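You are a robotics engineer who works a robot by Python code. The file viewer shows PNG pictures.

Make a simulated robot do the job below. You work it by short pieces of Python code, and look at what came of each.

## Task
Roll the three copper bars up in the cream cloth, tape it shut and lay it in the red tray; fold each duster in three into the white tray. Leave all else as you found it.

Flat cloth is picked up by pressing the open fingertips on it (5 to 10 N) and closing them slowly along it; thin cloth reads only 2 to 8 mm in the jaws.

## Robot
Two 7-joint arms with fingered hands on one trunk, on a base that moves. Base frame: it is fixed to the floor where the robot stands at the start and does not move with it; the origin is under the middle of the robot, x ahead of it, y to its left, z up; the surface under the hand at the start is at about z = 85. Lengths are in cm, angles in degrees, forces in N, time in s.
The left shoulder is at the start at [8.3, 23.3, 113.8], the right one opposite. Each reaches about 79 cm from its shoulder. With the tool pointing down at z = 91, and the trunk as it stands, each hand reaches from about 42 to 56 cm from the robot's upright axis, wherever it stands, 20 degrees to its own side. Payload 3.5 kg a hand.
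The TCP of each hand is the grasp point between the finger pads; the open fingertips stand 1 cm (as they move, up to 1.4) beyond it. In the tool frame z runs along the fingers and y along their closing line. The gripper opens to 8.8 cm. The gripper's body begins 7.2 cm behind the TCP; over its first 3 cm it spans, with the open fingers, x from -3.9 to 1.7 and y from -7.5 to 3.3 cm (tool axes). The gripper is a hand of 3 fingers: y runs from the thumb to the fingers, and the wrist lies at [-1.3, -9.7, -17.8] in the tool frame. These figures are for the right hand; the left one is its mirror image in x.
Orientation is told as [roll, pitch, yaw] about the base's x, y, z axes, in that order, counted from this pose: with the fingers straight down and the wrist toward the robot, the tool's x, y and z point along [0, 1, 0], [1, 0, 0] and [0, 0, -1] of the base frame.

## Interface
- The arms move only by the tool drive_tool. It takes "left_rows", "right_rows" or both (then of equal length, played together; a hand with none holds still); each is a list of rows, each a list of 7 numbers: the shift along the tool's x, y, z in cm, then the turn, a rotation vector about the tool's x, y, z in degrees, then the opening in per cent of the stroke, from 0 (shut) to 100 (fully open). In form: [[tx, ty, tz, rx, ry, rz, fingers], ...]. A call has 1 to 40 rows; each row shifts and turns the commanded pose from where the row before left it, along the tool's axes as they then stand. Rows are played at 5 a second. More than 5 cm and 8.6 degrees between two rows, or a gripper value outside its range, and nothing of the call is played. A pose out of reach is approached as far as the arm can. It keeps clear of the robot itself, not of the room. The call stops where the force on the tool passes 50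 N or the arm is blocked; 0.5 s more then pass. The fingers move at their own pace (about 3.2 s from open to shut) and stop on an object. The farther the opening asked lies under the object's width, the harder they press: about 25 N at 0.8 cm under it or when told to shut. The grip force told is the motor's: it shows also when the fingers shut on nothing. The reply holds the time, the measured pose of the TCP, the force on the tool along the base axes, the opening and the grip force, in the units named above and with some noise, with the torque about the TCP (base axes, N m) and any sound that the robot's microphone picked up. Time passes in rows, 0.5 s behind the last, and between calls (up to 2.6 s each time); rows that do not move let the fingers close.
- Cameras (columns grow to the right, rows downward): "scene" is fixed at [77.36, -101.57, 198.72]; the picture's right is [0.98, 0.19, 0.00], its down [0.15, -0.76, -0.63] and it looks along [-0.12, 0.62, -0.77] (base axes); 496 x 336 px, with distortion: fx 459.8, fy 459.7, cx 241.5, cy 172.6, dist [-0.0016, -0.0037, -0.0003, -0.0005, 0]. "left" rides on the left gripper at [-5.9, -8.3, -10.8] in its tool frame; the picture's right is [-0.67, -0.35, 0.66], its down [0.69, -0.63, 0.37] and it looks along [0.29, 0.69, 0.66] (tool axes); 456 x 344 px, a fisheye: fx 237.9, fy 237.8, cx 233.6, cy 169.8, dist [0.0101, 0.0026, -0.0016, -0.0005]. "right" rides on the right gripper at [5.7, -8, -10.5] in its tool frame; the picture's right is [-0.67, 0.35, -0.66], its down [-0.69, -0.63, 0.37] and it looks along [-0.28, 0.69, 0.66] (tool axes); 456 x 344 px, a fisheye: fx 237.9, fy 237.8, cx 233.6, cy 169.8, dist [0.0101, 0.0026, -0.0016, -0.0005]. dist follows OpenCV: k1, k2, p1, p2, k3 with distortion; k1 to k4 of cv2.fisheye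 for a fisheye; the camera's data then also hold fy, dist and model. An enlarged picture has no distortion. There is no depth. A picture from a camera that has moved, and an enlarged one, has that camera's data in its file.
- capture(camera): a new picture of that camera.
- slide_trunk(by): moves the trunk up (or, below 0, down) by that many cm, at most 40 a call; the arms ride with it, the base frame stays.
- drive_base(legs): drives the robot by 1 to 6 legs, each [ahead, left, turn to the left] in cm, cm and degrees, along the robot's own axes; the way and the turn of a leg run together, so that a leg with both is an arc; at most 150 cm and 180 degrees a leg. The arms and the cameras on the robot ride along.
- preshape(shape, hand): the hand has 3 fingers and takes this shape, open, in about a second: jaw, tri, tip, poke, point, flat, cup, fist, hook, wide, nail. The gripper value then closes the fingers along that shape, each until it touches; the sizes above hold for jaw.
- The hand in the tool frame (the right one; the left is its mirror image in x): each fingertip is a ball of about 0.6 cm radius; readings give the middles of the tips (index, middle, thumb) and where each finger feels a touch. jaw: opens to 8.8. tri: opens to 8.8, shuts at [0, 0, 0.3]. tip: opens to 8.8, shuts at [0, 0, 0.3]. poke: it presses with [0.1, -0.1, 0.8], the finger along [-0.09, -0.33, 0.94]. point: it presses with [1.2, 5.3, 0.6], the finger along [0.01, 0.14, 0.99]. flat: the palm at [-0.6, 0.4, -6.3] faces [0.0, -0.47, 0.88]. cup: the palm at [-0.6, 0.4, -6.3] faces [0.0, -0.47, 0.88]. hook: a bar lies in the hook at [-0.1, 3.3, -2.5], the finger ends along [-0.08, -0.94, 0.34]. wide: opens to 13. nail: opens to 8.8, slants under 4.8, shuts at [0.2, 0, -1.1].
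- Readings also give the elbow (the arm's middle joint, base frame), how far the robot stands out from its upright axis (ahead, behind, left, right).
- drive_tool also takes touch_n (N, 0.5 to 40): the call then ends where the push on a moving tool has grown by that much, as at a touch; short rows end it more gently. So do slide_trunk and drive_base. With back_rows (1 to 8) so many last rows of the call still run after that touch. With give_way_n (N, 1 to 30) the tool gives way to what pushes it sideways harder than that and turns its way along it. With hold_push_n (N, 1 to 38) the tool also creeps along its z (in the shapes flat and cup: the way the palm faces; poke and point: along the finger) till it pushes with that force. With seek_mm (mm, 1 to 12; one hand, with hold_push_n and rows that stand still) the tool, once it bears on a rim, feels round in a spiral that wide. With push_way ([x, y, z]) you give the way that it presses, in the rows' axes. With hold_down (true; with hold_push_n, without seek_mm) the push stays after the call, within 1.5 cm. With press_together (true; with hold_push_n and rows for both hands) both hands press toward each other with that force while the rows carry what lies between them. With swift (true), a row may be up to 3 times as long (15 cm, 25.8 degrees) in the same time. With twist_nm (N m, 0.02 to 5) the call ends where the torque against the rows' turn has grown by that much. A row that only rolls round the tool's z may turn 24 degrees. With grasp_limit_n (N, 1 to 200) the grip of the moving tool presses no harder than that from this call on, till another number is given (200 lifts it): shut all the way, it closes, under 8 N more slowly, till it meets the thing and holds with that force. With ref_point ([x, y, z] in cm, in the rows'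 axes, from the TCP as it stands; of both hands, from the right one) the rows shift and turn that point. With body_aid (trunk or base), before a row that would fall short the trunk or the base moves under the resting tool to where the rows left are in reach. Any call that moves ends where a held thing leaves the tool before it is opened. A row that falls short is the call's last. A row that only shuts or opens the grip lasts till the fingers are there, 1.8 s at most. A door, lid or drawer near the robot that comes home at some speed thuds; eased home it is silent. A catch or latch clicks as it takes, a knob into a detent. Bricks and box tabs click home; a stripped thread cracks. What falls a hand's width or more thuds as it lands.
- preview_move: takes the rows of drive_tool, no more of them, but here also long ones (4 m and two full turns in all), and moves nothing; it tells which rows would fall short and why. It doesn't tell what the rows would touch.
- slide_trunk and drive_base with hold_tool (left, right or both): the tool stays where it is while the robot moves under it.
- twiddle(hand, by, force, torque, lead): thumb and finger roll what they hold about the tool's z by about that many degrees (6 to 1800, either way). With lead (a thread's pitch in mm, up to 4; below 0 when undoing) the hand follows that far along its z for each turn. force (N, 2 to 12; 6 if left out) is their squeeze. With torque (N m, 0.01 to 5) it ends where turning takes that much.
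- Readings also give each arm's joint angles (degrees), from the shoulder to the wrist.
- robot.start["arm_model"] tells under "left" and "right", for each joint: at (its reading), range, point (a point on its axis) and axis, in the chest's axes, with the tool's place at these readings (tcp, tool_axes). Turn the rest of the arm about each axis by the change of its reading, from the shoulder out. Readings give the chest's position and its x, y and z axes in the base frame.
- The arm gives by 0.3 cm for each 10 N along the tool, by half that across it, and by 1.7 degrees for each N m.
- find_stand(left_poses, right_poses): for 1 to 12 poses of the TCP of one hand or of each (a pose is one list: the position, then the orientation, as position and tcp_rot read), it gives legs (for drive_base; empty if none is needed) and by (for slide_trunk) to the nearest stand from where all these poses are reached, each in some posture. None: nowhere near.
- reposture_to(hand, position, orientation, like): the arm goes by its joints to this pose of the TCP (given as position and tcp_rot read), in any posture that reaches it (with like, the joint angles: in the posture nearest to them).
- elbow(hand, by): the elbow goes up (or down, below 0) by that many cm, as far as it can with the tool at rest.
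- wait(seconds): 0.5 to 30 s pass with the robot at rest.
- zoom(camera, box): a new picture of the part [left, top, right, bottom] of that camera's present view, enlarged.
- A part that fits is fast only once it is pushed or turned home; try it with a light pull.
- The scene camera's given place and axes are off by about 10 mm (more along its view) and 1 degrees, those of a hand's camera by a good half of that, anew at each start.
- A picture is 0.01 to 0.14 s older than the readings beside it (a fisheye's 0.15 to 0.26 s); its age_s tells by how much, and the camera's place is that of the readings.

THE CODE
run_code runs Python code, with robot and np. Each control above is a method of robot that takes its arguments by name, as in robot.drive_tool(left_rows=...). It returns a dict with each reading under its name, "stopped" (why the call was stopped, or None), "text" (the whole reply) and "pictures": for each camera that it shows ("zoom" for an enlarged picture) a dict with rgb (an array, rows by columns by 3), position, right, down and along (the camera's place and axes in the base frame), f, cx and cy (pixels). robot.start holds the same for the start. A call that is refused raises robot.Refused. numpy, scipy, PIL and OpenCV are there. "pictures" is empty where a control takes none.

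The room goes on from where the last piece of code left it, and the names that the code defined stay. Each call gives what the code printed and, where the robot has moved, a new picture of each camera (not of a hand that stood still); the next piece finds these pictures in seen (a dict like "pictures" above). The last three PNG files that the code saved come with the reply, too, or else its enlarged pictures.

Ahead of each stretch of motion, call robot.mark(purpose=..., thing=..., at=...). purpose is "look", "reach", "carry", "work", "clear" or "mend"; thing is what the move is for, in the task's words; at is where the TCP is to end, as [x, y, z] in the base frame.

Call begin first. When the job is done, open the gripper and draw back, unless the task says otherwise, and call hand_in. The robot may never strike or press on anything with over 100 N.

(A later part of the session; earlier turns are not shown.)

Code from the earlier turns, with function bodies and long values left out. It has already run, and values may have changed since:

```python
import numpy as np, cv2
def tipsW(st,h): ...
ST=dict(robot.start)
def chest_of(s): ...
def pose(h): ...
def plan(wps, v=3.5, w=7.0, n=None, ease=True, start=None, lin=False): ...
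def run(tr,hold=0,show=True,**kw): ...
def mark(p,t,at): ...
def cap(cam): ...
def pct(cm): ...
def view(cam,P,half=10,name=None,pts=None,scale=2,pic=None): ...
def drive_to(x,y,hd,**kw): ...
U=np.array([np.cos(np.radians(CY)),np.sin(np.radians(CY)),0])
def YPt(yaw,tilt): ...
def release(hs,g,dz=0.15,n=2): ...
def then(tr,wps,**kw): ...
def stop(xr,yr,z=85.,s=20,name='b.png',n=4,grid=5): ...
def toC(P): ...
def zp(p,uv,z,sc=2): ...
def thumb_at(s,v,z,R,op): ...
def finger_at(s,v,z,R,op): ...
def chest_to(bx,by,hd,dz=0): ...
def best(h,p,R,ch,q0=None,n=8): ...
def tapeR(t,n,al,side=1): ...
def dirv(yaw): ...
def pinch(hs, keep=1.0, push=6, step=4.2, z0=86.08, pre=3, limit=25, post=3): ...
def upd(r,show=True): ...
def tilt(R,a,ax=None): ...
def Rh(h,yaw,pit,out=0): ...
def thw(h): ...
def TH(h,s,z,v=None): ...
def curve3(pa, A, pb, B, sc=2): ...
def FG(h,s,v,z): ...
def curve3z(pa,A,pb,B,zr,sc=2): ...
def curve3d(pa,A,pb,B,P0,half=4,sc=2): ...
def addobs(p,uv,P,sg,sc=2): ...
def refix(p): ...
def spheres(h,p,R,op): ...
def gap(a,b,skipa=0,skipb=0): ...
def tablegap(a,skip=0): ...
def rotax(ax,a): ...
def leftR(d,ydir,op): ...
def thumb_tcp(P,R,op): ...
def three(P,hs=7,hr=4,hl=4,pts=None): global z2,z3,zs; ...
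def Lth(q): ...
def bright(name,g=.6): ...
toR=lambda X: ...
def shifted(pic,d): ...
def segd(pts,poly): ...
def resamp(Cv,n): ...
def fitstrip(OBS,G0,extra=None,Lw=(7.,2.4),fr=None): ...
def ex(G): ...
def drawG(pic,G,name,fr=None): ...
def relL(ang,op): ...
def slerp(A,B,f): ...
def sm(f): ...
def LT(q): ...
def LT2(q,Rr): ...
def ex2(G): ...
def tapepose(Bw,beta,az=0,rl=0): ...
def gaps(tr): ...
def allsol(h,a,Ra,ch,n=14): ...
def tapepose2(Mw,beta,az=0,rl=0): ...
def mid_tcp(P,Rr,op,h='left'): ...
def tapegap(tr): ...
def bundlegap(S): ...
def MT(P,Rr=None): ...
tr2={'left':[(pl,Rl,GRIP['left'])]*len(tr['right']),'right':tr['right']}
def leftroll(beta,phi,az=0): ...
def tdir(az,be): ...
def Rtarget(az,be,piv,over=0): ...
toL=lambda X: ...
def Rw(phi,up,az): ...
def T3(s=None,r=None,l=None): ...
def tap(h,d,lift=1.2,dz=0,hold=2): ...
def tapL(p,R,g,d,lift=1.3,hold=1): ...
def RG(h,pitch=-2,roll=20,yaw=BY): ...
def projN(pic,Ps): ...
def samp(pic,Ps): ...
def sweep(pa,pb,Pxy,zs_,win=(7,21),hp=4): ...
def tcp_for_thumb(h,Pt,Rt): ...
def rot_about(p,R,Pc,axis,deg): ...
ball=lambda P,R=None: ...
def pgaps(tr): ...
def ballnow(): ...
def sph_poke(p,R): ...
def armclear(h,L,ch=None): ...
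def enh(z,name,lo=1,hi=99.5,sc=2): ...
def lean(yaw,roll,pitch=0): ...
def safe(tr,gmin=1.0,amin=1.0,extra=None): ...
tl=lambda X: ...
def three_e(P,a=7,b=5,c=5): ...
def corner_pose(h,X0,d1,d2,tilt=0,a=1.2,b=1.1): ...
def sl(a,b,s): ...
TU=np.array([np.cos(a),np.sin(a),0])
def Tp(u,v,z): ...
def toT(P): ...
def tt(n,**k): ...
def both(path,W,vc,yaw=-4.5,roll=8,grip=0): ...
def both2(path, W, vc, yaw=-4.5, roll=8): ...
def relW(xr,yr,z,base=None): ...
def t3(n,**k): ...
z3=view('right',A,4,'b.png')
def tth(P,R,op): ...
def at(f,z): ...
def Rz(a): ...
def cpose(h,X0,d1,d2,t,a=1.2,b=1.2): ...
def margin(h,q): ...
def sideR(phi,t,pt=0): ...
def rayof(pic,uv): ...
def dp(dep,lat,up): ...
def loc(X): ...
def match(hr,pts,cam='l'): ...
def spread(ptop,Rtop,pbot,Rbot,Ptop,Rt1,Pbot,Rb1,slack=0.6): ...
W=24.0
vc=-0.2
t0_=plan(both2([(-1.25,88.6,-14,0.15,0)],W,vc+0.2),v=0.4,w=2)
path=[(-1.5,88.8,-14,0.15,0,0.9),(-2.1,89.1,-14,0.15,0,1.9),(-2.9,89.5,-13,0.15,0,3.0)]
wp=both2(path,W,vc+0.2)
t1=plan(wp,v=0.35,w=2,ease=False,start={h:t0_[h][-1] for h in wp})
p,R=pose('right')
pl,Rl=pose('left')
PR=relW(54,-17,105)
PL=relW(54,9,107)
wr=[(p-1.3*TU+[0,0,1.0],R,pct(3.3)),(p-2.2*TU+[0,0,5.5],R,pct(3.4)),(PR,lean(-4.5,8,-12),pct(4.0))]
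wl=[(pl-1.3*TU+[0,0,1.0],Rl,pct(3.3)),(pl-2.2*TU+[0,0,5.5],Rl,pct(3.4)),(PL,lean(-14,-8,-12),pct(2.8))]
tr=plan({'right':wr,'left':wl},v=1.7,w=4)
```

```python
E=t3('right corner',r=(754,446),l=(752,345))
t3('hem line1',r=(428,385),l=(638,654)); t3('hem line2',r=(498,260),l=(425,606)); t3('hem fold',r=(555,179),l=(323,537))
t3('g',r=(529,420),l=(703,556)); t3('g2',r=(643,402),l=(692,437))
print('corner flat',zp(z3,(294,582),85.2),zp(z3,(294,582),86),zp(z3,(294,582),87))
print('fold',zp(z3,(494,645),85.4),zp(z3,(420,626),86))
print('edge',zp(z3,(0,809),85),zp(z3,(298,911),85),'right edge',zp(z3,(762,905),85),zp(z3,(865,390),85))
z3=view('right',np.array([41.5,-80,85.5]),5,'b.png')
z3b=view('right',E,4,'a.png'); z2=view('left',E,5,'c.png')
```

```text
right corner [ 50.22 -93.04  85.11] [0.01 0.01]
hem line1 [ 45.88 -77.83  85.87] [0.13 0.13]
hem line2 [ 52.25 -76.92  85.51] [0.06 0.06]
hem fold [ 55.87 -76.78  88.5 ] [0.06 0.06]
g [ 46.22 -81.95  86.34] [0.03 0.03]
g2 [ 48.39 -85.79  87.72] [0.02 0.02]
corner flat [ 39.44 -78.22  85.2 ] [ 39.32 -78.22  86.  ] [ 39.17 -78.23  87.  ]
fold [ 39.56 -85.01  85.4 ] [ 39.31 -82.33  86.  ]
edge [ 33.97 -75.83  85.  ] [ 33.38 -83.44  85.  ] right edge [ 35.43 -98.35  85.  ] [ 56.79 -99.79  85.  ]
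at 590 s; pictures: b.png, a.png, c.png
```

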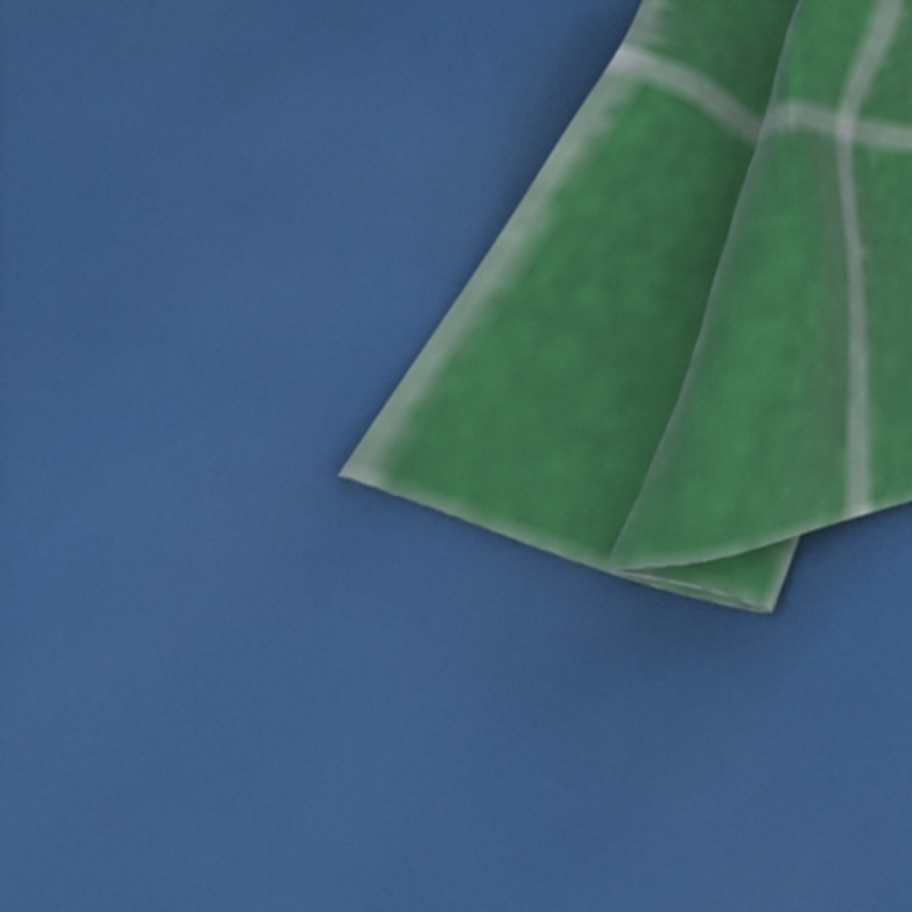

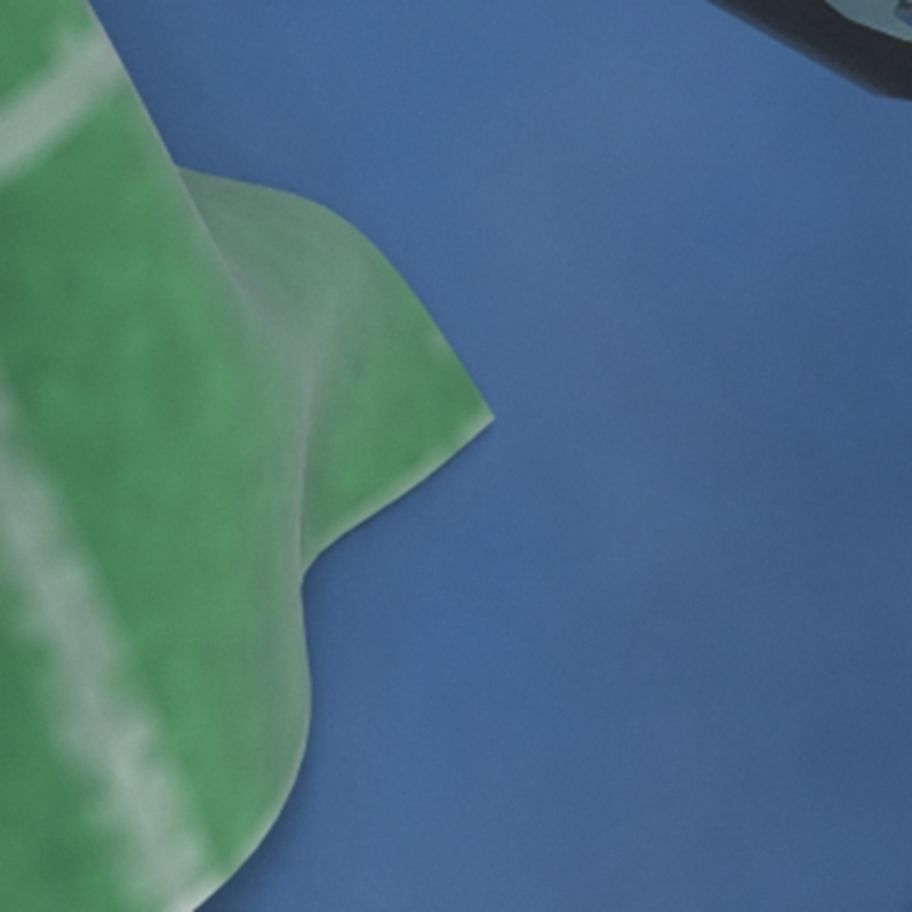

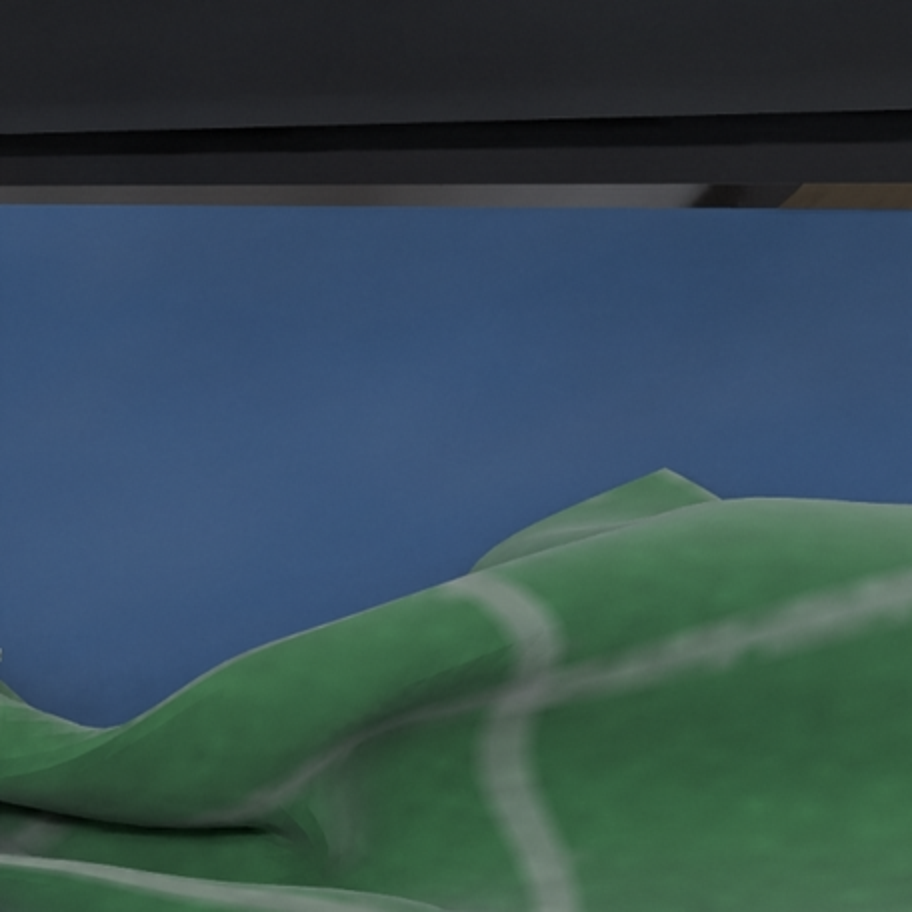

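```python
ql=np.array(ST['left_joint angles'])
for base in [(-5.9,-62.2,-4.8),(-16,-64,-4.8),(-14,-62,-20),(-17,-62,-14)]:
    ch=chest_to(*base,0)
    s=f'{base}: '
    for P,yw,pt in [((40,-79.2,86.2),-15,3),((33,-78.5,85.2),-15,-25),((33,-78.5,85.2),-28,-22)]:
        b=best('left',np.array(P),lean(yw,0,pt),ch,q0=ql,n=2)
        s+=f"\n    e{b[1]:.1f} m{margin('left',b[0]):.0f} {b[0].astype(int)} el{b[2].astype(int)}"
    print(s)
# bench position
zz=cap('right'); zl=cap('left')
z3=view('right',np.array([45,-108,95]),14,'b.png'); z2=view('left',np.array([55,-108,95]),30,'c.png')
```

```text
(-5.9, -62.2, -4.8): 
    e0.0 m27 [ 76   4 -83  70  61 -82 106] el[ 28 -48 112]
    e0.0 m27 [  62    4  -93   89   27 -106  136] el[ 24 -46 105]
    e0.0 m33 [ 63  10 -92  95  21 -89 121] el[ 26 -43 106]
(-16, -64, -4.8): 
    e0.0 m23 [ 79   0 -79  41  64 -63  78] el[ 17 -53 113]
    e0.0 m32 [ 65   9 -88  78  21 -84 124] el[ 16 -46 107]
    e0.0 m38 [ 65  15 -86  82  17 -67 108] el[ 17 -43 107]
(-14, -62, -20): 
    e0.0 m45 [ 73  22 -80  71  62 -78 103] el[ 26 -49 112]
    e0.0 m36 [  60   21  -86   92   27 -103  136] el[ 24 -46 106]
    e0.0 m47 [ 59  28 -84  97  21 -85 121] el[ 25 -43 107]
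(-17, -62, -14): 
    e0.0 m33 [ 76  10 -79  51  64 -68  87] el[ 20 -51 113]
    e0.0 m38 [ 63  15 -86  82  23 -90 128] el[ 19 -46 107]
    e0.0 m44 [ 63  21 -84  86  19 -73 113] el[ 19 -43 107]
at 590 s; pictures: b.png, c.png
```

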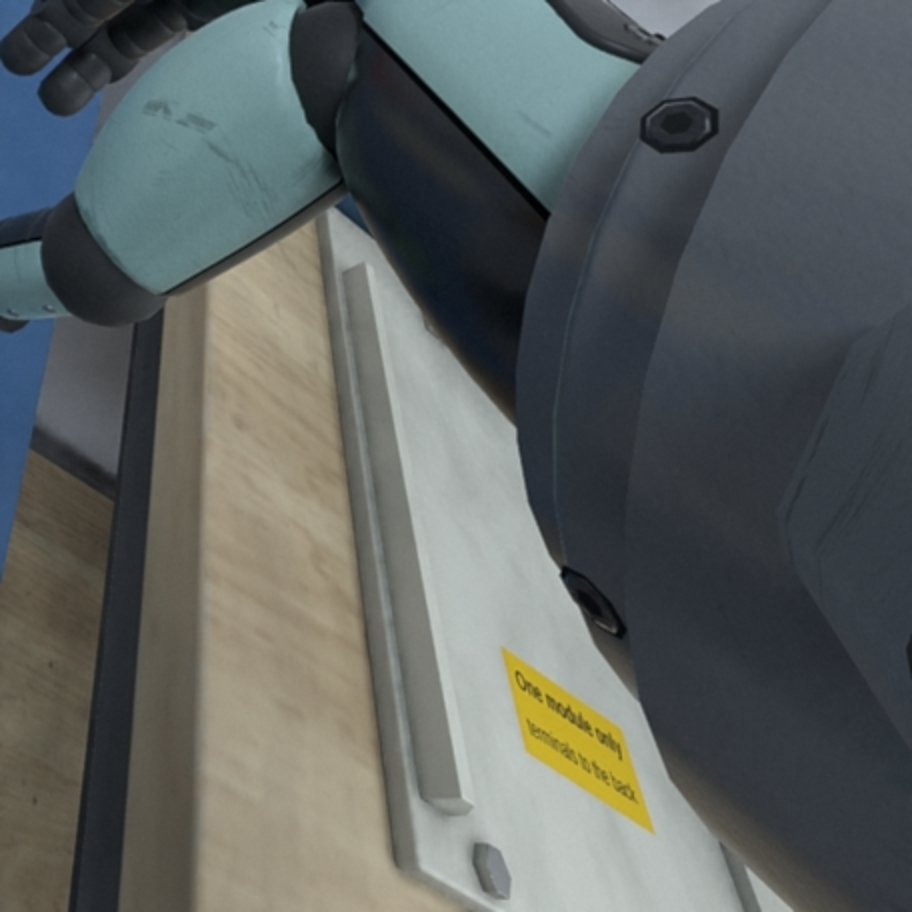

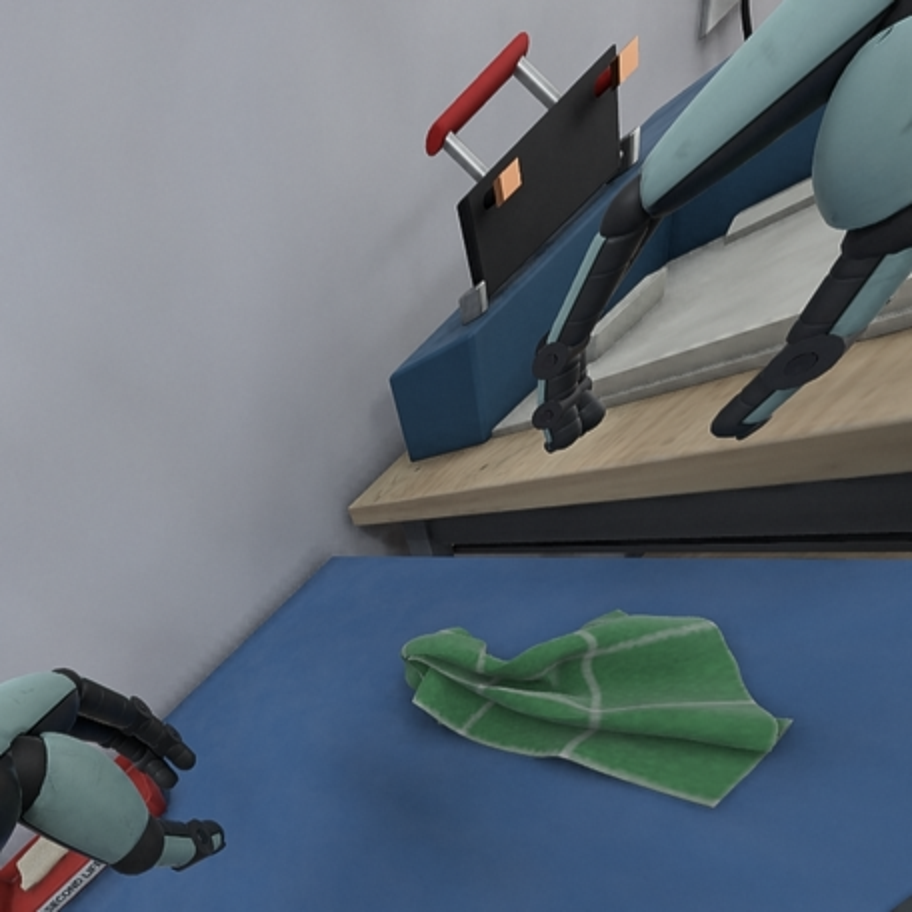

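```python
F0=np.array([39.44,-78.22,85.15])
def tfi(P,R,op,h='left'): return np.array(P,float)-R@np.array([0.2 if h=='left' else -0.2,0.6+op*4.35/8.8,0.28])
RF=lean(-10,0,8); op=3.6
Pf=np.array([42.65,-79.35,85.95])
pl,Rl=pose('left'); p,R=pose('right')
wl=[(tfi(Pf+[0.5,7,9],RF,op),slerp(Rl,RF,.75),pct(op)),(tfi(Pf+[0,0.5,2.5],RF,op),RF,pct(op)),(tfi(Pf+[0,0,0.5],RF,op),RF,pct(op))]
tr=plan({'left':wl},v=2.0,w=4)
print(safe(tr,gmin=.1))
PRw=np.array([47,-90,105.0])
tr2=plan({'left':wl,'right':[(PRw,R,pct(2.7))]},v=2.0,w=4)
print(safe(tr2,gmin=.1))
```

```text
preview(17 rows): every row is in reach
left fingertips at the last pose, as now bent (base frame): [[42.2, -80.0, 86.5], [42.4, -78.7, 86.5], [38.3, -78.8, 87.1]]
gaps [-0.3  0.8 18.6] arm {'left': (array([15.4, 34.3]), np.float64(0.01))} NOT RUN
False
Traceback (most recent call last):
  File "code296", line 10, in <module>
    tr2=plan({'left':wl,'right':[(PRw,R,pct(2.7))]},v=2.0,w=4)
  File "code13", line 32, in plan
    T.append(T[-1]+max([0.3]+[max(np.linalg.norm(k[i][0]-k[i-1][0])/vs[i-1],np.degrees(Rot.from_matrix(k[i][1]@k[i-1][1].T).magnitude())/w,abs(k[i][2]-k[i-1][2])/7.) for k in K.values()]))
                                                 ~^^^
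IndexError: list index out of range
at 590 s; pictures: scene
```

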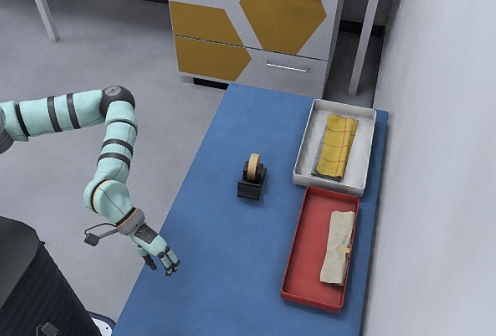

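```python
for PRw,Rw in [((46,-92,105),lean(0,14,-12)),((46,-93,106),lean(8,18,-12)),((50,-91,107),lean(0,14,-12))]:
    PRw=np.array(PRw,float)
    tr2=plan({'left':wl,'right':[(p+(PRw-p)*.9,slerp(R,Rw,.9),pct(3)),(PRw,Rw,pct(2.7)),(PRw,Rw,pct(2.7))]},v=2.0,w=4)
    print(PRw,gaps(tr2),best('right',PRw,Rw,chest_of(ST),q0=np.array(ST['right_joint angles']),n=1)[2])
    print(gaps({'left':[(np.array([33,-78.5,85.2]),lean(-10,0,-25),pct(3))],'right':[(PRw,Rw,pct(2.7))]}))
```

```text
[ 46. -92. 105.] [(14.3, 20.3, 18.6), (13.8, 19.4, 18.6), (13.3, 18.4, 18.6), (12.9, 17.3, 18.6), (12.4, 16.2, 18.6), (11.9, 15.1, 18.7), (11.4, 14.0, 18.7), (11.0, 12.8, 18.7), (10.5, 11.5, 18.7), (10.1, 10.1, 18.7), (9.7, 8.8, 18.7), (9.4, 7.5, 18.7), (8.6, 6.1, 18.7), (7.6, 4.6, 18.7), (7.2, 2.9, 18.7), (7.7, 1.4, 18.7), (7.9, 0.8, 18.7)] [  11. -105.  103.]
[(19.9, 0.2, 18.7)]
[ 46. -93. 106.] [(14.4, 20.3, 18.7), (14.3, 19.4, 18.8), (14.1, 18.4, 18.9), (14.0, 17.3, 19.1), (13.8, 16.2, 19.2), (13.7, 15.1, 19.3), (13.5, 14.0, 19.4), (13.3, 12.8, 19.5), (13.2, 11.5, 19.5), (13.0, 10.1, 19.6), (12.7, 8.8, 19.6), (12.3, 7.5, 19.7), (11.9, 6.1, 19.7), (11.0, 4.6, 19.7), (10.6, 2.9, 19.7), (11.0, 1.4, 19.7), (11.3, 0.8, 19.7)] [  11. -106.  104.]
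[(21.3, 0.2, 19.7)]
[ 50. -91. 107.] [(14.2, 20.3, 18.7), (13.7, 19.4, 19.0), (13.2, 18.4, 19.2), (12.8, 17.3, 19.5), (12.4, 16.2, 19.7), (12.2, 15.1, 19.9), (12.0, 14.0, 20.1), (11.8, 12.8, 20.2), (11.7, 11.5, 20.4), (11.6, 10.1, 20.5), (11.5, 8.8, 20.5), (10.4, 7.5, 20.6), (9.3, 6.1, 20.7), (8.7, 4.6, 20.7), (8.5, 2.9, 20.7), (9.1, 1.4, 20.7), (9.4, 0.8, 20.7)] [  15. -103.  105.]
[(22.6, 0.2, 20.7)]
at 590 s; pictures: none, as the robot has not moved
```

```python
PRw=np.array([46,-90.5,105.5]); Rw=lean(-2,11,-12)
tr2=plan({'left':wl,'right':[(p+(PRw-p)*.9,slerp(R,Rw,.9),pct(3)),(PRw,Rw,pct(2.7)),(PRw,Rw,pct(2.7))]},v=2.0,w=4)
mark('reach','green duster corner',wl[-1][0])
if safe(tr2,gmin=.1):
    r=run(tr2)
    print(np.round(tipsW(ST,'left'),2))
    three_e(F0+[1,-1,0],8,7,6)
```

```text
preview(17 rows): every row is in reach
left fingertips at the last pose, as now bent (base frame): [[42.2, -80.0, 86.5], [42.4, -78.7, 86.5], [38.3, -78.8, 87.1]]
right fingertips at the last pose, as now bent (base frame): [[48.5, -90.2, 105.8], [48.5, -91.6, 105.5], [43.4, -90.4, 104.7]]
gaps [ 5.4  0.8 18.6] arm {'left': (array([15.4, 34.3]), np.float64(0.01)), 'right': (array([19.5, 58. ]), np.float64(0.02))} OK
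t 594.8 stopped: None | base [-5.85, -62.16, -4.8]
  l [40.42, -79.2, 87.08] [0.0, 8.1, -9.8] F [-0.2, -0.4, -1.9] open 3.37 grip 0.1 q [78, 4, -81, 67, 70, -86, 107]
  r [45.92, -90.63, 105.5] [11.2, -11.6, -4.5] F [1.5, 0.6, -2.3] open 2.7 grip 0.0 q [35, 38, -5, 114, 68, -102, 64]
  > left joints allow a turn about the tool's z of: [90.0, -30.0]
  > right joints allow a turn about the tool's z of: [70.0, -150.0]
  > stops so far: 1
[[ 42.65 -80.04  86.42]
 [ 42.74 -78.7   86.38]
 [ 38.03 -78.76  87.15]]
at 595 s; pictures: scene, right, left, a.png, b.png, c.png
```

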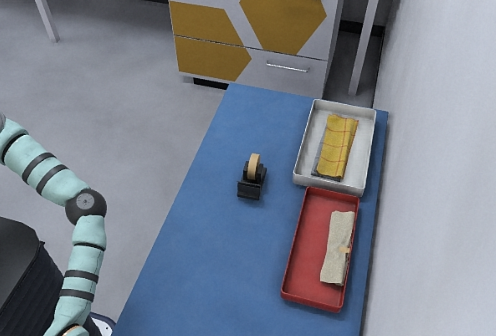

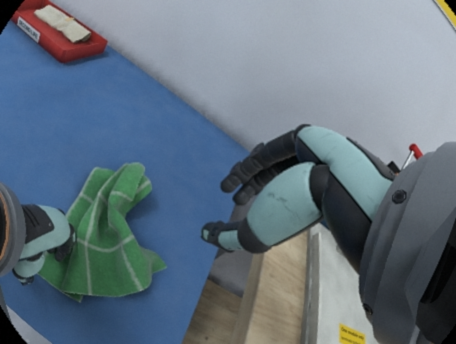

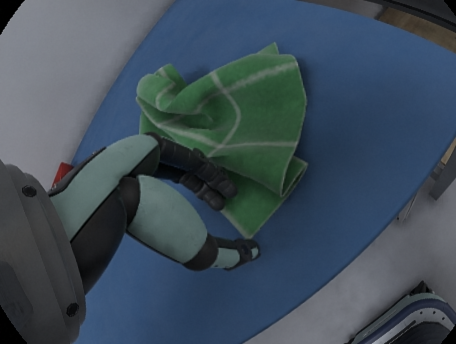

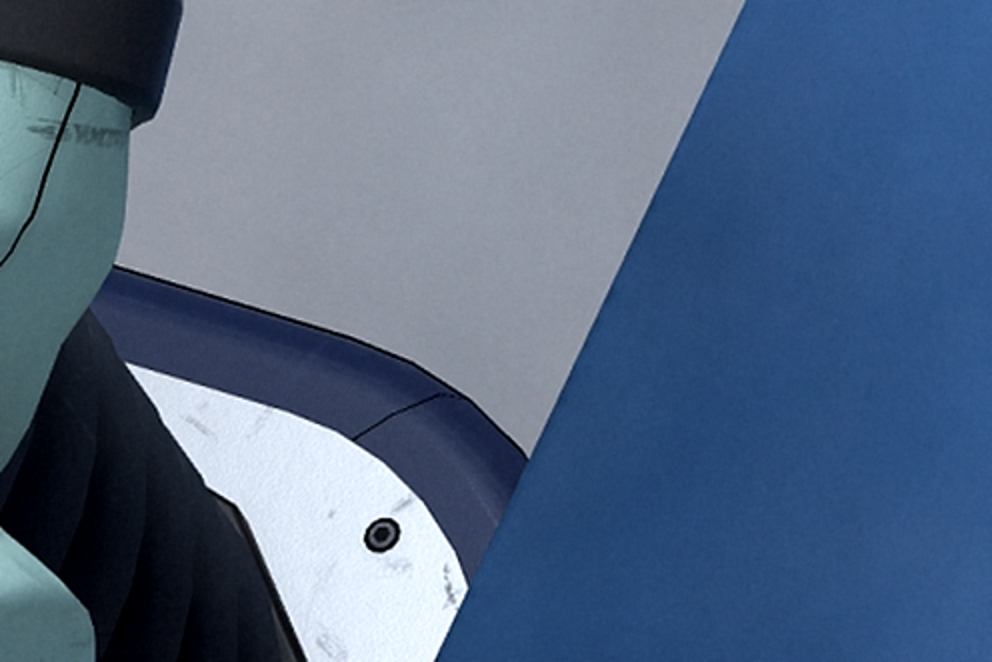

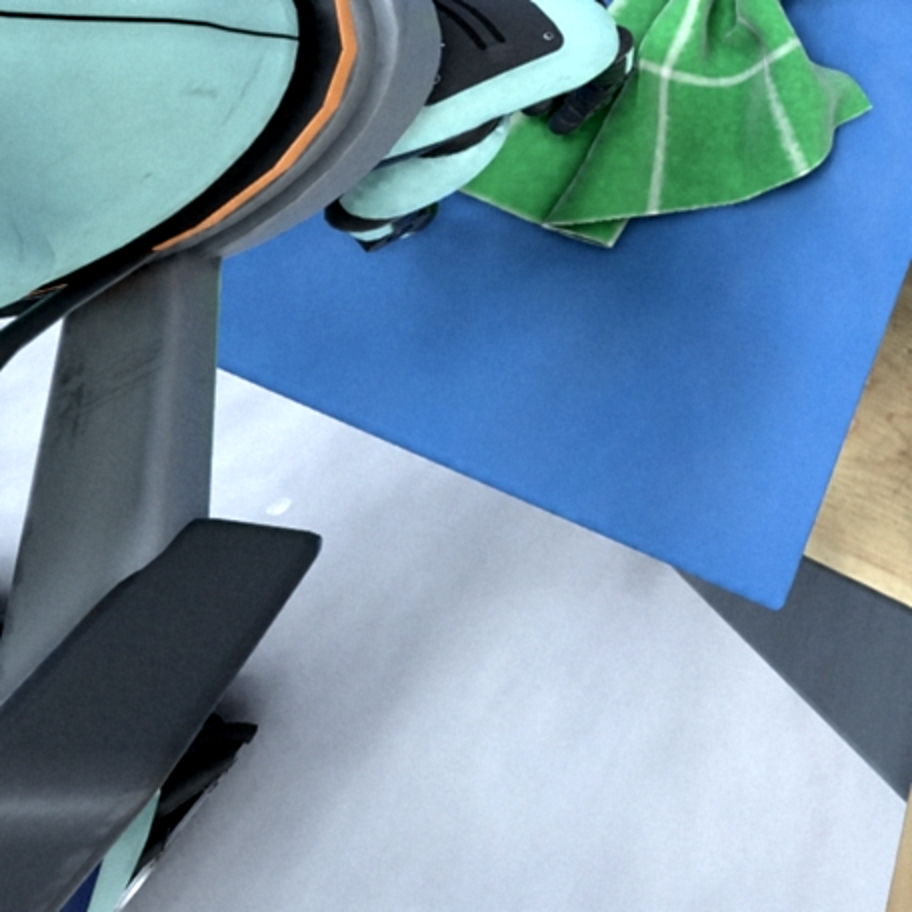

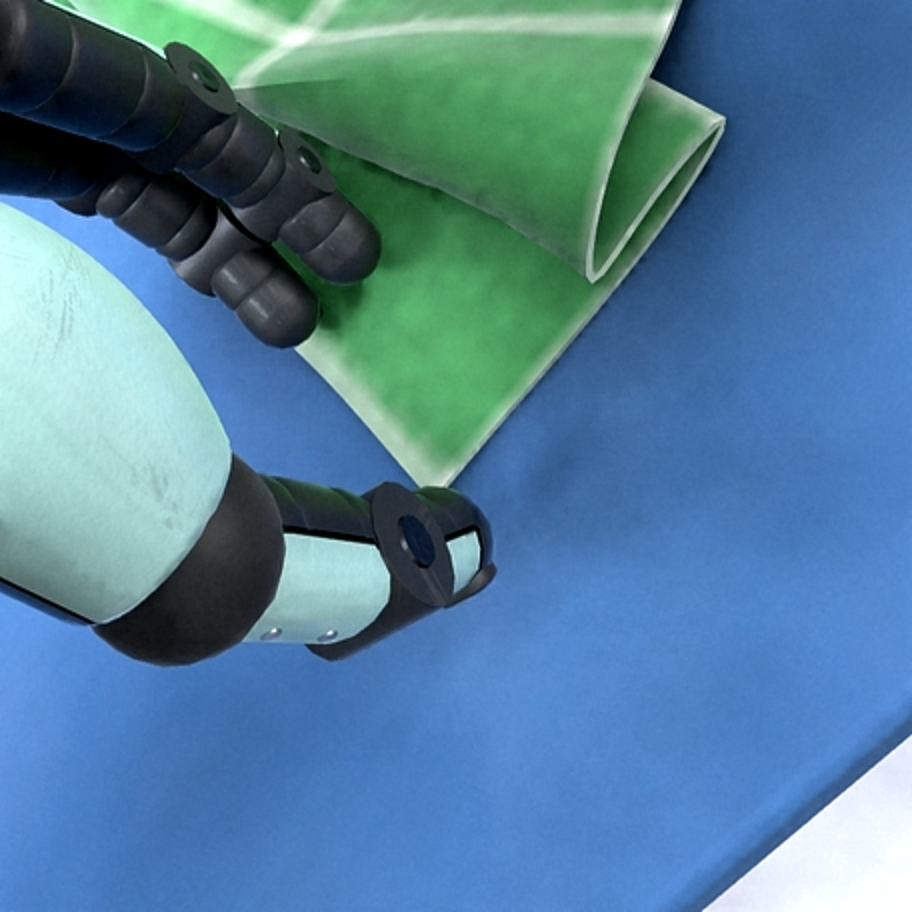

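```python
pl,Rl=pose('left')
print('edge',zp(z2,(690,911),85),zp(z2,(911,722),85),'corner',zp(z2,(440,490),85.15))
Q=pl-[0,0,0.55]
L=[(Q,Rl,pct(op))]*3+[(Q-U*7.6*s,Rl,pct(op)) for s in (0.04,0.11,0.2,0.3,0.4,0.5,0.6,0.7,0.8,0.89,0.96,1.0)]
mark('work','green duster: slide its corner over the edge',L[-1][0])
if safe({'left':L},gmin=.1):
    r=run({'left':L},hold_push_n=4)
    print(np.round(tipsW(ST,'left'),2))
    three_e(F0+[-5,-1,0],8,7,7)
```

```text
edge [ 33.79 -77.52  85.  ] [ 33.53 -81.    85.  ] corner [ 39.54 -78.39  85.15]
preview(15 rows): every row is in reach
left fingertips at the last pose, as now bent (base frame): [[35.0, -79.3, 85.9], [35.1, -77.9, 85.8], [30.4, -78.0, 86.5]]
gaps [ 6.7  0.3 19.2] arm {'left': (array([14.8, 38.8]), np.float64(0.02))} OK
t 598.3 stopped: None | base [-5.85, -62.16, -4.8]
  l [32.76, -78.39, 86.39] [0.0, 7.9, -9.8] F [-0.6, 0.0, 2.3] open 3.39 grip 0.0 q [75, 5, -84, 84, 69, -98, 124]
  r [45.89, -90.58, 105.52] [11.2, -11.6, -4.5] F [1.9, 0.1, -1.3] open 2.7 grip 0.0 q [35, 38, -6, 114, 68, -102, 64]
  > left joints allow a turn about the tool's z of: [130.0, -50.0]
  > stops so far: 1
[[ 34.87 -79.33  85.77]
 [ 35.22 -77.9   85.64]
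 [ 30.37 -77.95  86.46]]
at 598 s; pictures: scene, left, a.png, b.png, c.png
```

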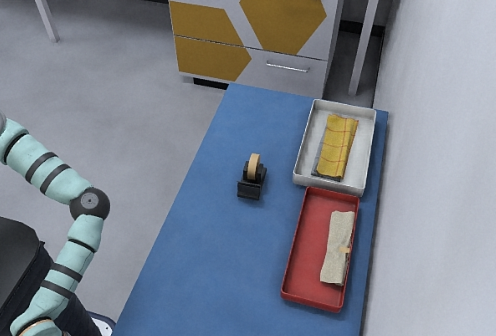

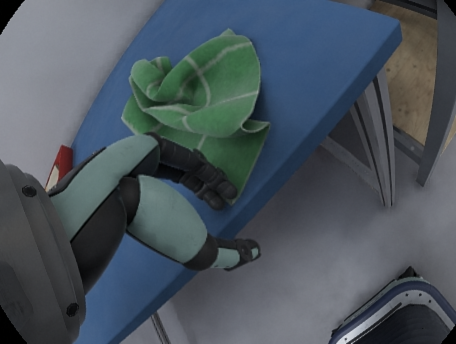

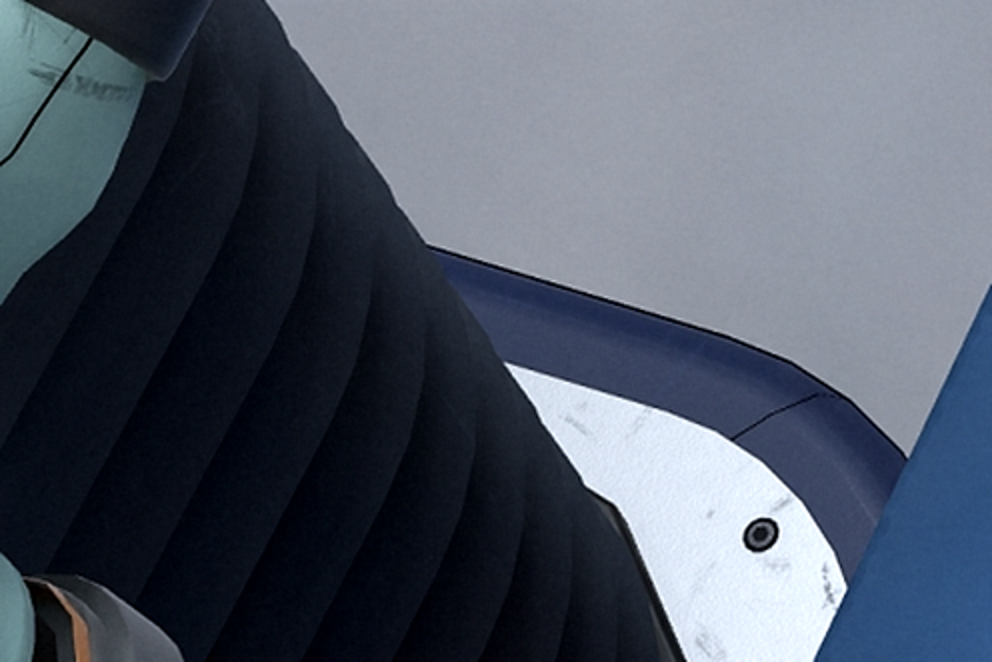

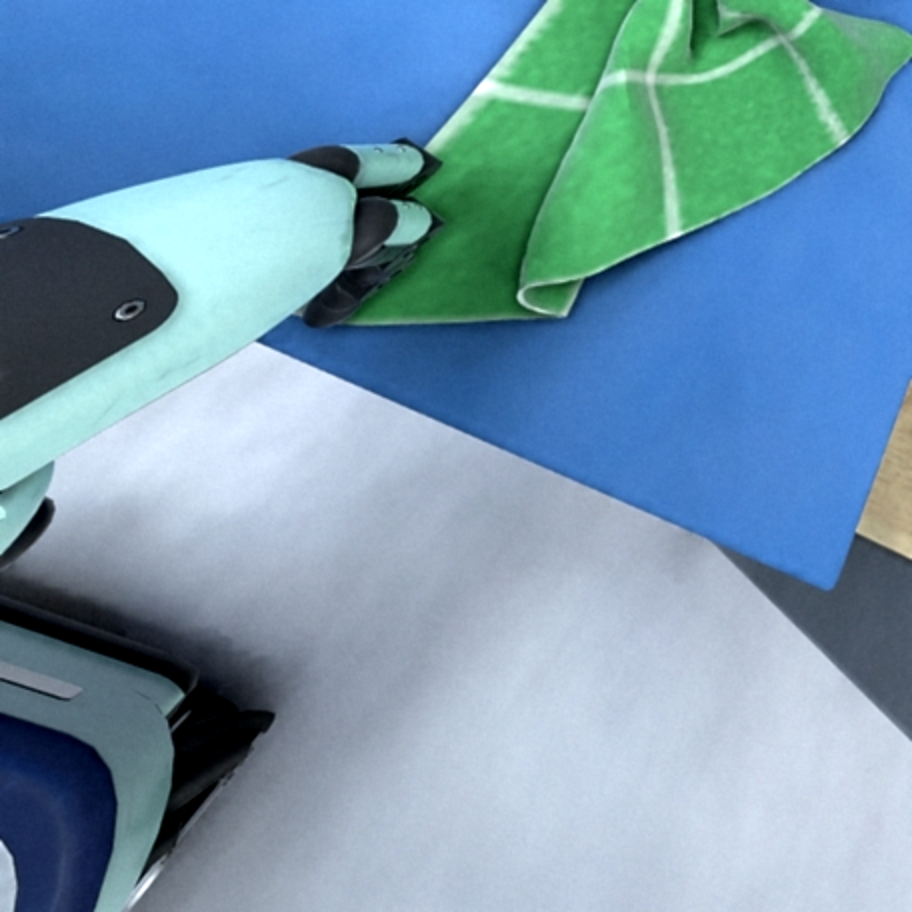

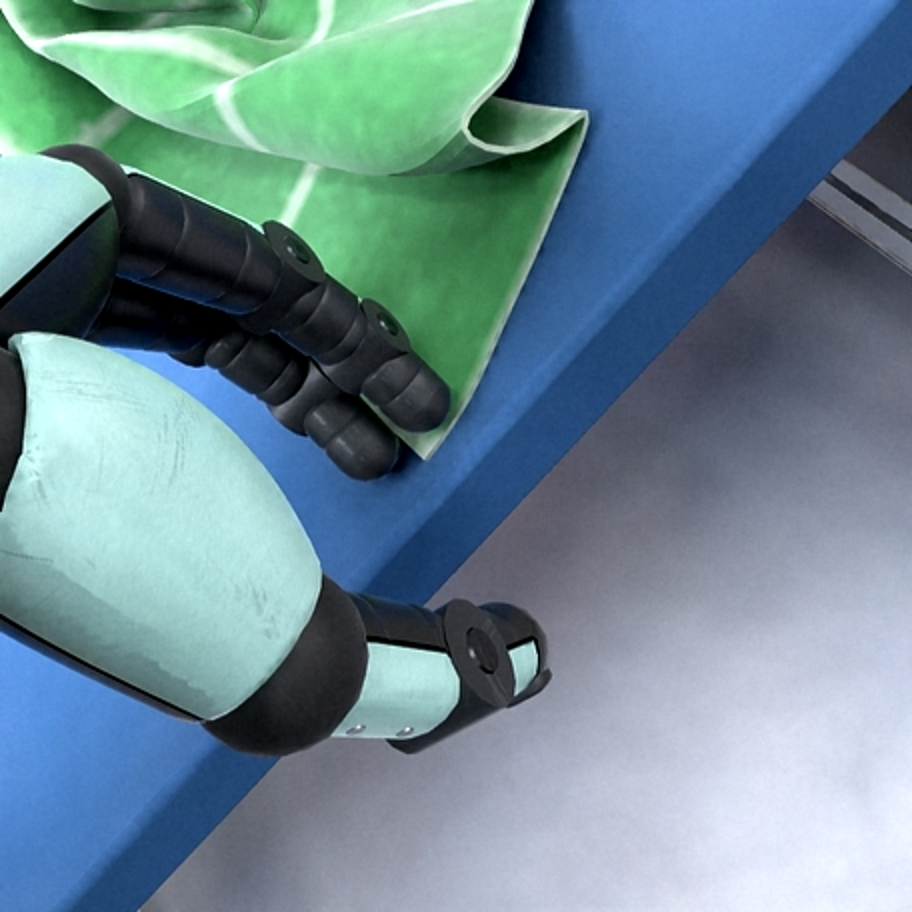

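```python
F1=zp(z2,(426,459),85.15); print('corner',F1,'near hem',zp(z2,(500,340),85.15),zp(z2,(586,112),85.3),'left hem',zp(z2,(385,415),85.15),zp(z3,(484,88),85.5),'edge',zp(z2,(440,490),85),zp(z2,(740,185),85))
```

```text
corner [ 34.49 -78.45  85.15] near hem [ 34.8  -80.96  85.15] [ 36.26 -85.05  85.3 ] left hem [ 35.87 -78.37  85.15] [ 40.67 -77.25  85.5 ] edge [ 33.95 -78.22  85.  ] [ 33.03 -85.44  85.  ]
at 598 s; pictures: none, as the robot has not moved
```

```python
pl,Rl=pose('left')
RF=lean(-5,0,8)
Pf=np.array([38.6,-79.55,85.75])
Q=tfi(Pf,RF,op)
t1=plan({'left':[(pl+[0.3,0,0.9],Rl,pct(op)),(Q+[-0.6,0.1,1.1],RF,pct(op)),(Q,RF,pct(op))]},v=1.0,w=3)
mark('work','green duster: slide its corner over the edge',Q-U*3.4)
L=[(Q,RF,pct(op))]*3+[(Q-U*3.4*s,RF,pct(op)) for s in np.linspace(0,1,10)[1:]]
if safe({'left':t1['left']+L},gmin=.1):
    r=run(t1)
    r=run({'left':L},hold_push_n=6)
    print(np.round(tipsW(ST,'left'),2))
    three_e(F0+[-6,-1,0],8,7,6)
```

```text
preview(19 rows): every row is in reach
left fingertips at the last pose, as now bent (base frame): [[35.1, -80.0, 85.6], [35.3, -78.6, 85.5], [30.5, -79.1, 86.3]]
gaps [ 7.   0.1 19.2] arm {'left': (array([15.3, 38.7]), np.float64(0.02))} OK
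t 600.3 stopped: None | base [-5.85, -62.16, -4.8]
  l [36.33, -79.57, 86.36] [0.4, 7.8, -5.3] F [0.6, -3.8, 4.2] open 3.43 grip 0.2 q [76, 2, -82, 73, 70, -95, 120]
  r [45.87, -90.59, 105.5] [11.2, -11.6, -4.5] F [1.2, 0.2, 0.0] open 2.7 grip 0.0 q [35, 38, -6, 114, 68, -102, 64]
  > left joints allow a turn about the tool's z of: [120.0, -40.0]
  > stops so far: 1
t 603.2 stopped: None | base [-5.85, -62.16, -4.8]
  l [32.94, -79.26, 86.35] [-0.2, 7.9, -4.9] F [1.4, -0.7, 2.7] open 3.46 grip 0.1 q [75, 3, -83, 80, 70, -101, 129]
  r [45.89, -90.58, 105.5] [11.2, -11.6, -4.5] F [2.0, 0.2, -0.9] open 2.7 grip 0.0 q [35, 38, -5, 114, 68, -102, 64]
  > left joints allow a turn about the tool's z of: [130.0, -40.0]
  > stops so far: 1
[[ 34.74 -79.9   85.88]
 [ 35.37 -78.41  85.73]
 [ 30.52 -79.02  86.42]]
at 603 s; pictures: scene, left, a.png, b.png, c.png
```

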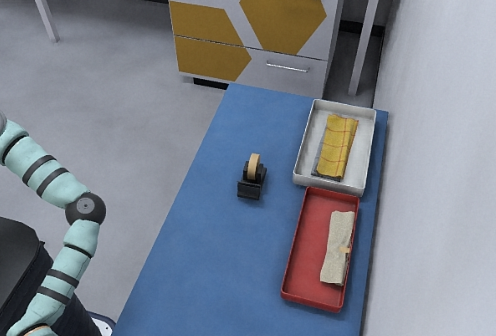

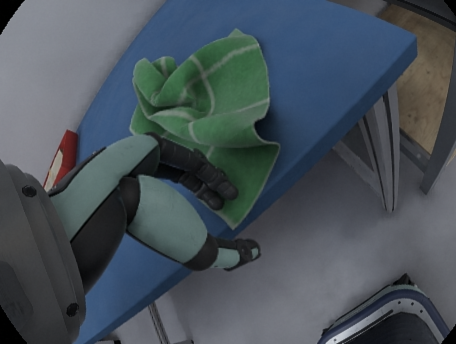

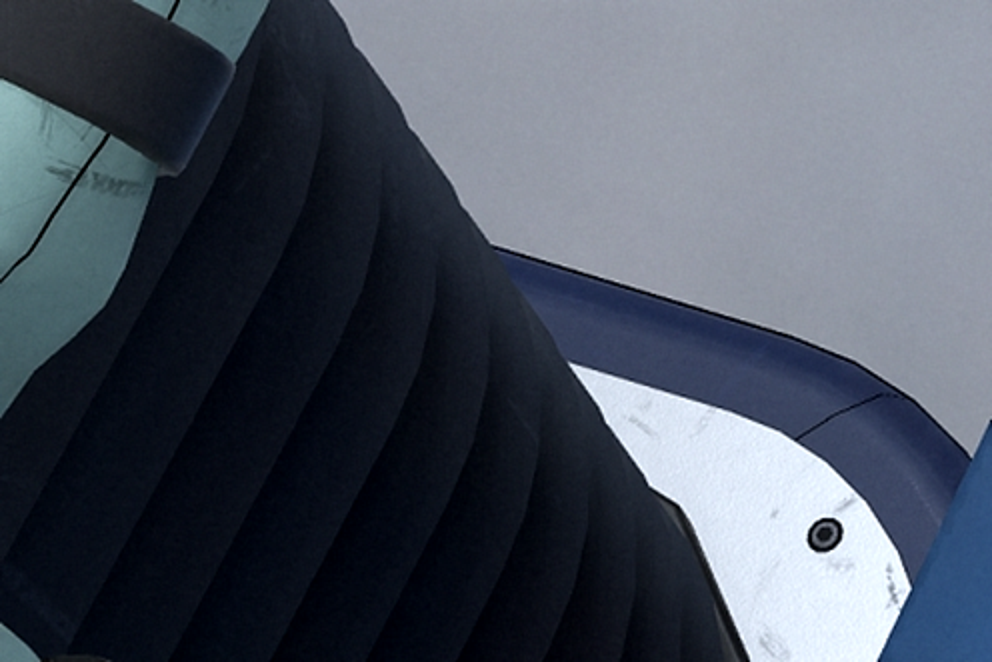

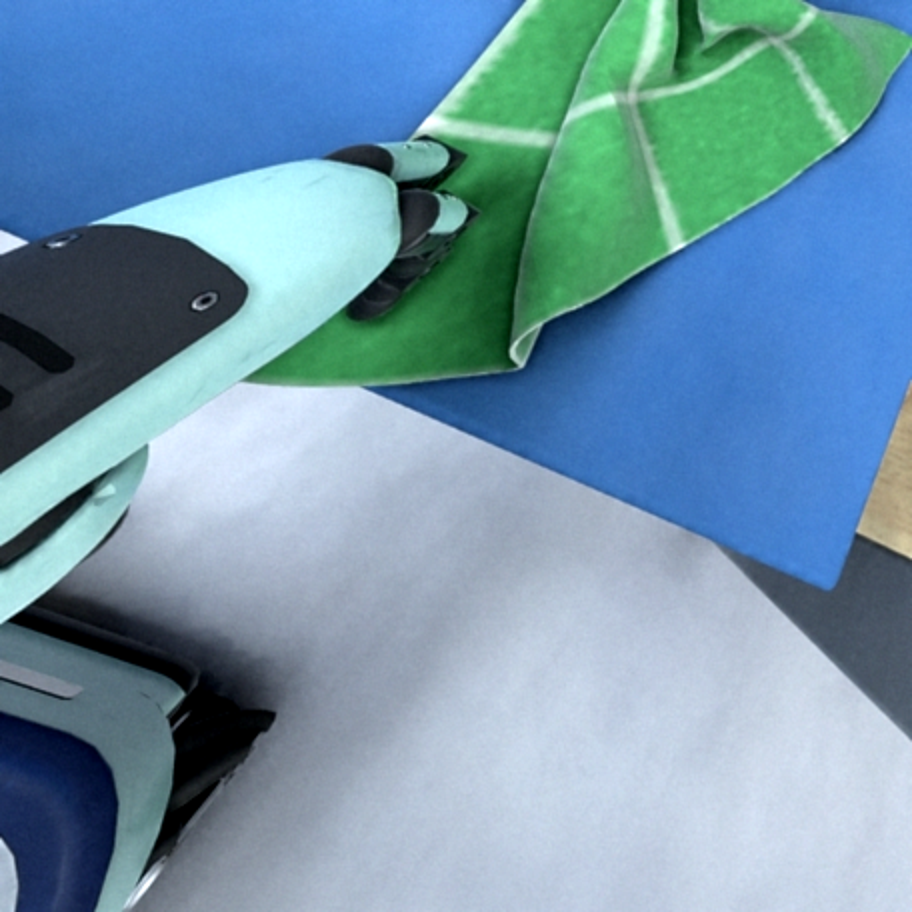

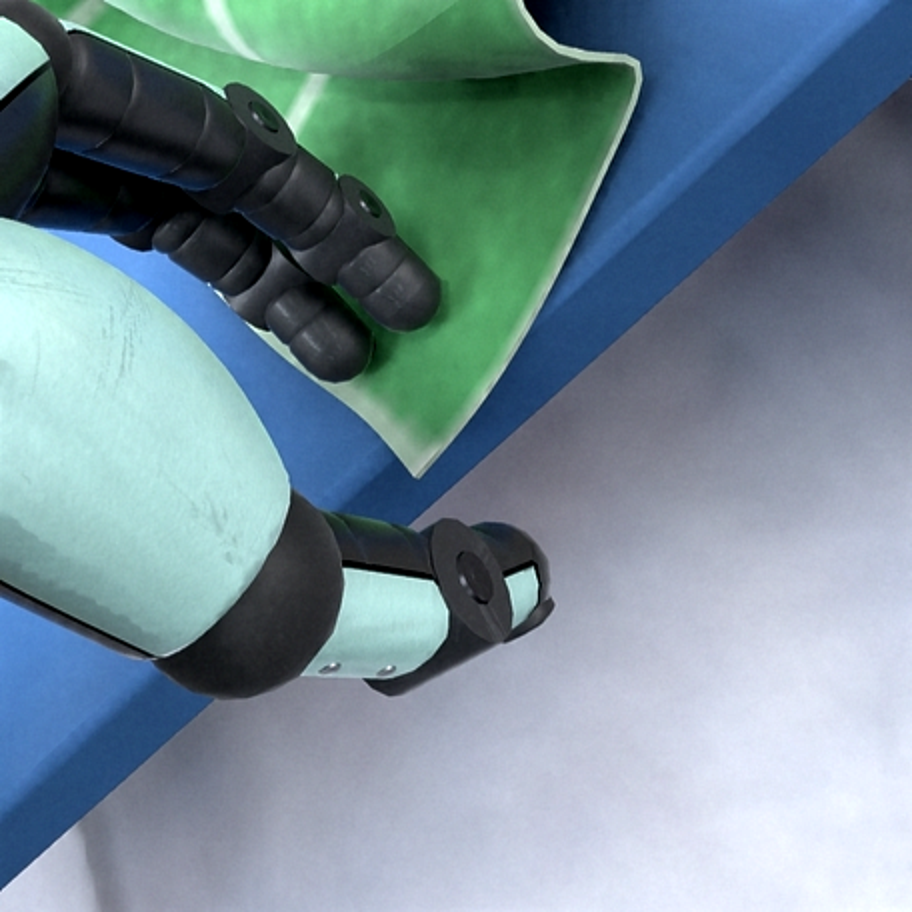

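```python
def matchW(hr,pts):
    hr=np.array(hr,float); n=len(hr)-1
    hrd=np.array([np.interp(np.linspace(0,n,20*n+1),range(n+1),hr[:,k]) for k in (0,1)]).T
    out=[]
    for uv in pts:
        res=[T3(r=tuple(q),l=uv) for q in hrd]; k=np.argmin([x[1].sum() for x in res]); out.append(res[k][0]); print(uv,np.round(hrd[k]),np.round(res[k][0],2),np.round(res[k][1],2))
    return out
matchW([(150,365),(200,375),(245,381),(300,386),(360,386),(440,378),(515,368)],[(418,477),(450,440),(490,385),(530,320),(590,210)])
for z in (84.3,84.7,85.1): print(z,zp(z2,(418,477),z),zp(z2,(355,410),z))
print('edge',zp(z2,(300,490),84.9),zp(z2,(560,300),84.9),zp(z3,(360,386),85))
```

```text
(418, 477) [211. 376.] [ 32.97 -78.33  85.37] [0.01 0.01]
(450, 440) [248. 381.] [ 33.04 -79.07  85.3 ] [0.01 0.01]
(490, 385) [294. 386.] [ 33.18 -80.07  85.3 ] [0. 0.]
(530, 320) [348. 386.] [ 33.42 -81.18  85.32] [0. 0.]
(590, 210) [432. 379.] [ 33.96 -82.9   85.28] [0. 0.]
84.3 [ 33.58 -77.78  84.3 ] [ 35.34 -77.45  84.3 ]
84.7 [ 33.35 -77.99  84.7 ] [ 35.06 -77.66  84.7 ]
85.1 [ 33.12 -78.2   85.1 ] [ 34.79 -77.88  85.1 ]
edge [ 34.67 -76.13  84.9 ] [ 33.53 -81.6   84.9 ] [ 33.46 -81.39  85.  ]
at 603 s; pictures: none, as the robot has not moved
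```

```python
pl,Rl=pose('left')
Pf=np.array([37.9,-79.2,85.8])
Q=tfi(Pf,RF,op)
t1=plan({'left':[(pl+[0.3,0,0.9],Rl,pct(op)),(Q+[-0.5,0,1.0],RF,pct(op)),(Q,RF,pct(op))]},v=1.0,w=3)
mark('work','green duster: slide its corner over the edge',Q-U*3.2)
L=[(Q,RF,pct(op))]*2+[(Q-U*3.2*s,RF,pct(op)) for s in np.linspace(0,1,7)[1:]]
if safe({'left':t1['left']+L},gmin=.05):
    r=run(t1)
    r=run({'left':L},hold_push_n=4)
    print(np.round(tipsW(ST,'left'),2))
    three_e(F0+[-6,-1,0],8,7,6)
```

```text
preview(14 rows): every row is in reach
left fingertips at the last pose, as now bent (base frame): [[34.1, -79.5, 85.9], [34.7, -78.1, 85.7], [29.9, -78.7, 86.4]]
gaps [ 7.4  0.2 19.2] arm {'left': (array([15.5, 39.5]), np.float64(0.02))} OK
t 604.8 stopped: None | base [-5.85, -62.16, -4.8]
  l [35.52, -79.21, 86.42] [-0.2, 8.4, -4.9] F [-0.9, -3.5, 1.9] open 3.4 grip 0.1 q [75, 3, -81, 75, 70, -97, 122]
  r [45.88, -90.59, 105.51] [11.2, -11.6, -4.5] F [1.7, 0.0, -1.2] open 2.7 grip 0.1 q [35, 38, -6, 114, 68, -102, 64]
  > left joints allow a turn about the tool's z of: [120.0, -40.0]
  > stops so far: 1
t 606.9 stopped: None | base [-5.85, -62.16, -4.8]
  l [32.47, -78.87, 86.39] [0.0, 7.7, -4.9] F [3.1, -1.6, 3.6] open 3.44 grip 0.0 q [74, 3, -83, 82, 70, -102, 130]
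  r [45.91, -90.61, 105.48] [11.2, -11.6, -4.5] F [1.0, 0.1, -0.2] open 2.7 grip 0.1 q [35, 38, -6, 114, 68, -102, 64]
  > left joints allow a turn about the tool's z of: [140.0, -40.0]
  > stops so far: 1
[[ 34.79 -79.58  85.74]
 [ 34.78 -78.18  85.75]
 [ 30.05 -78.63  86.45]]
at 607 s; pictures: scene, left, a.png, b.png, c.png
```

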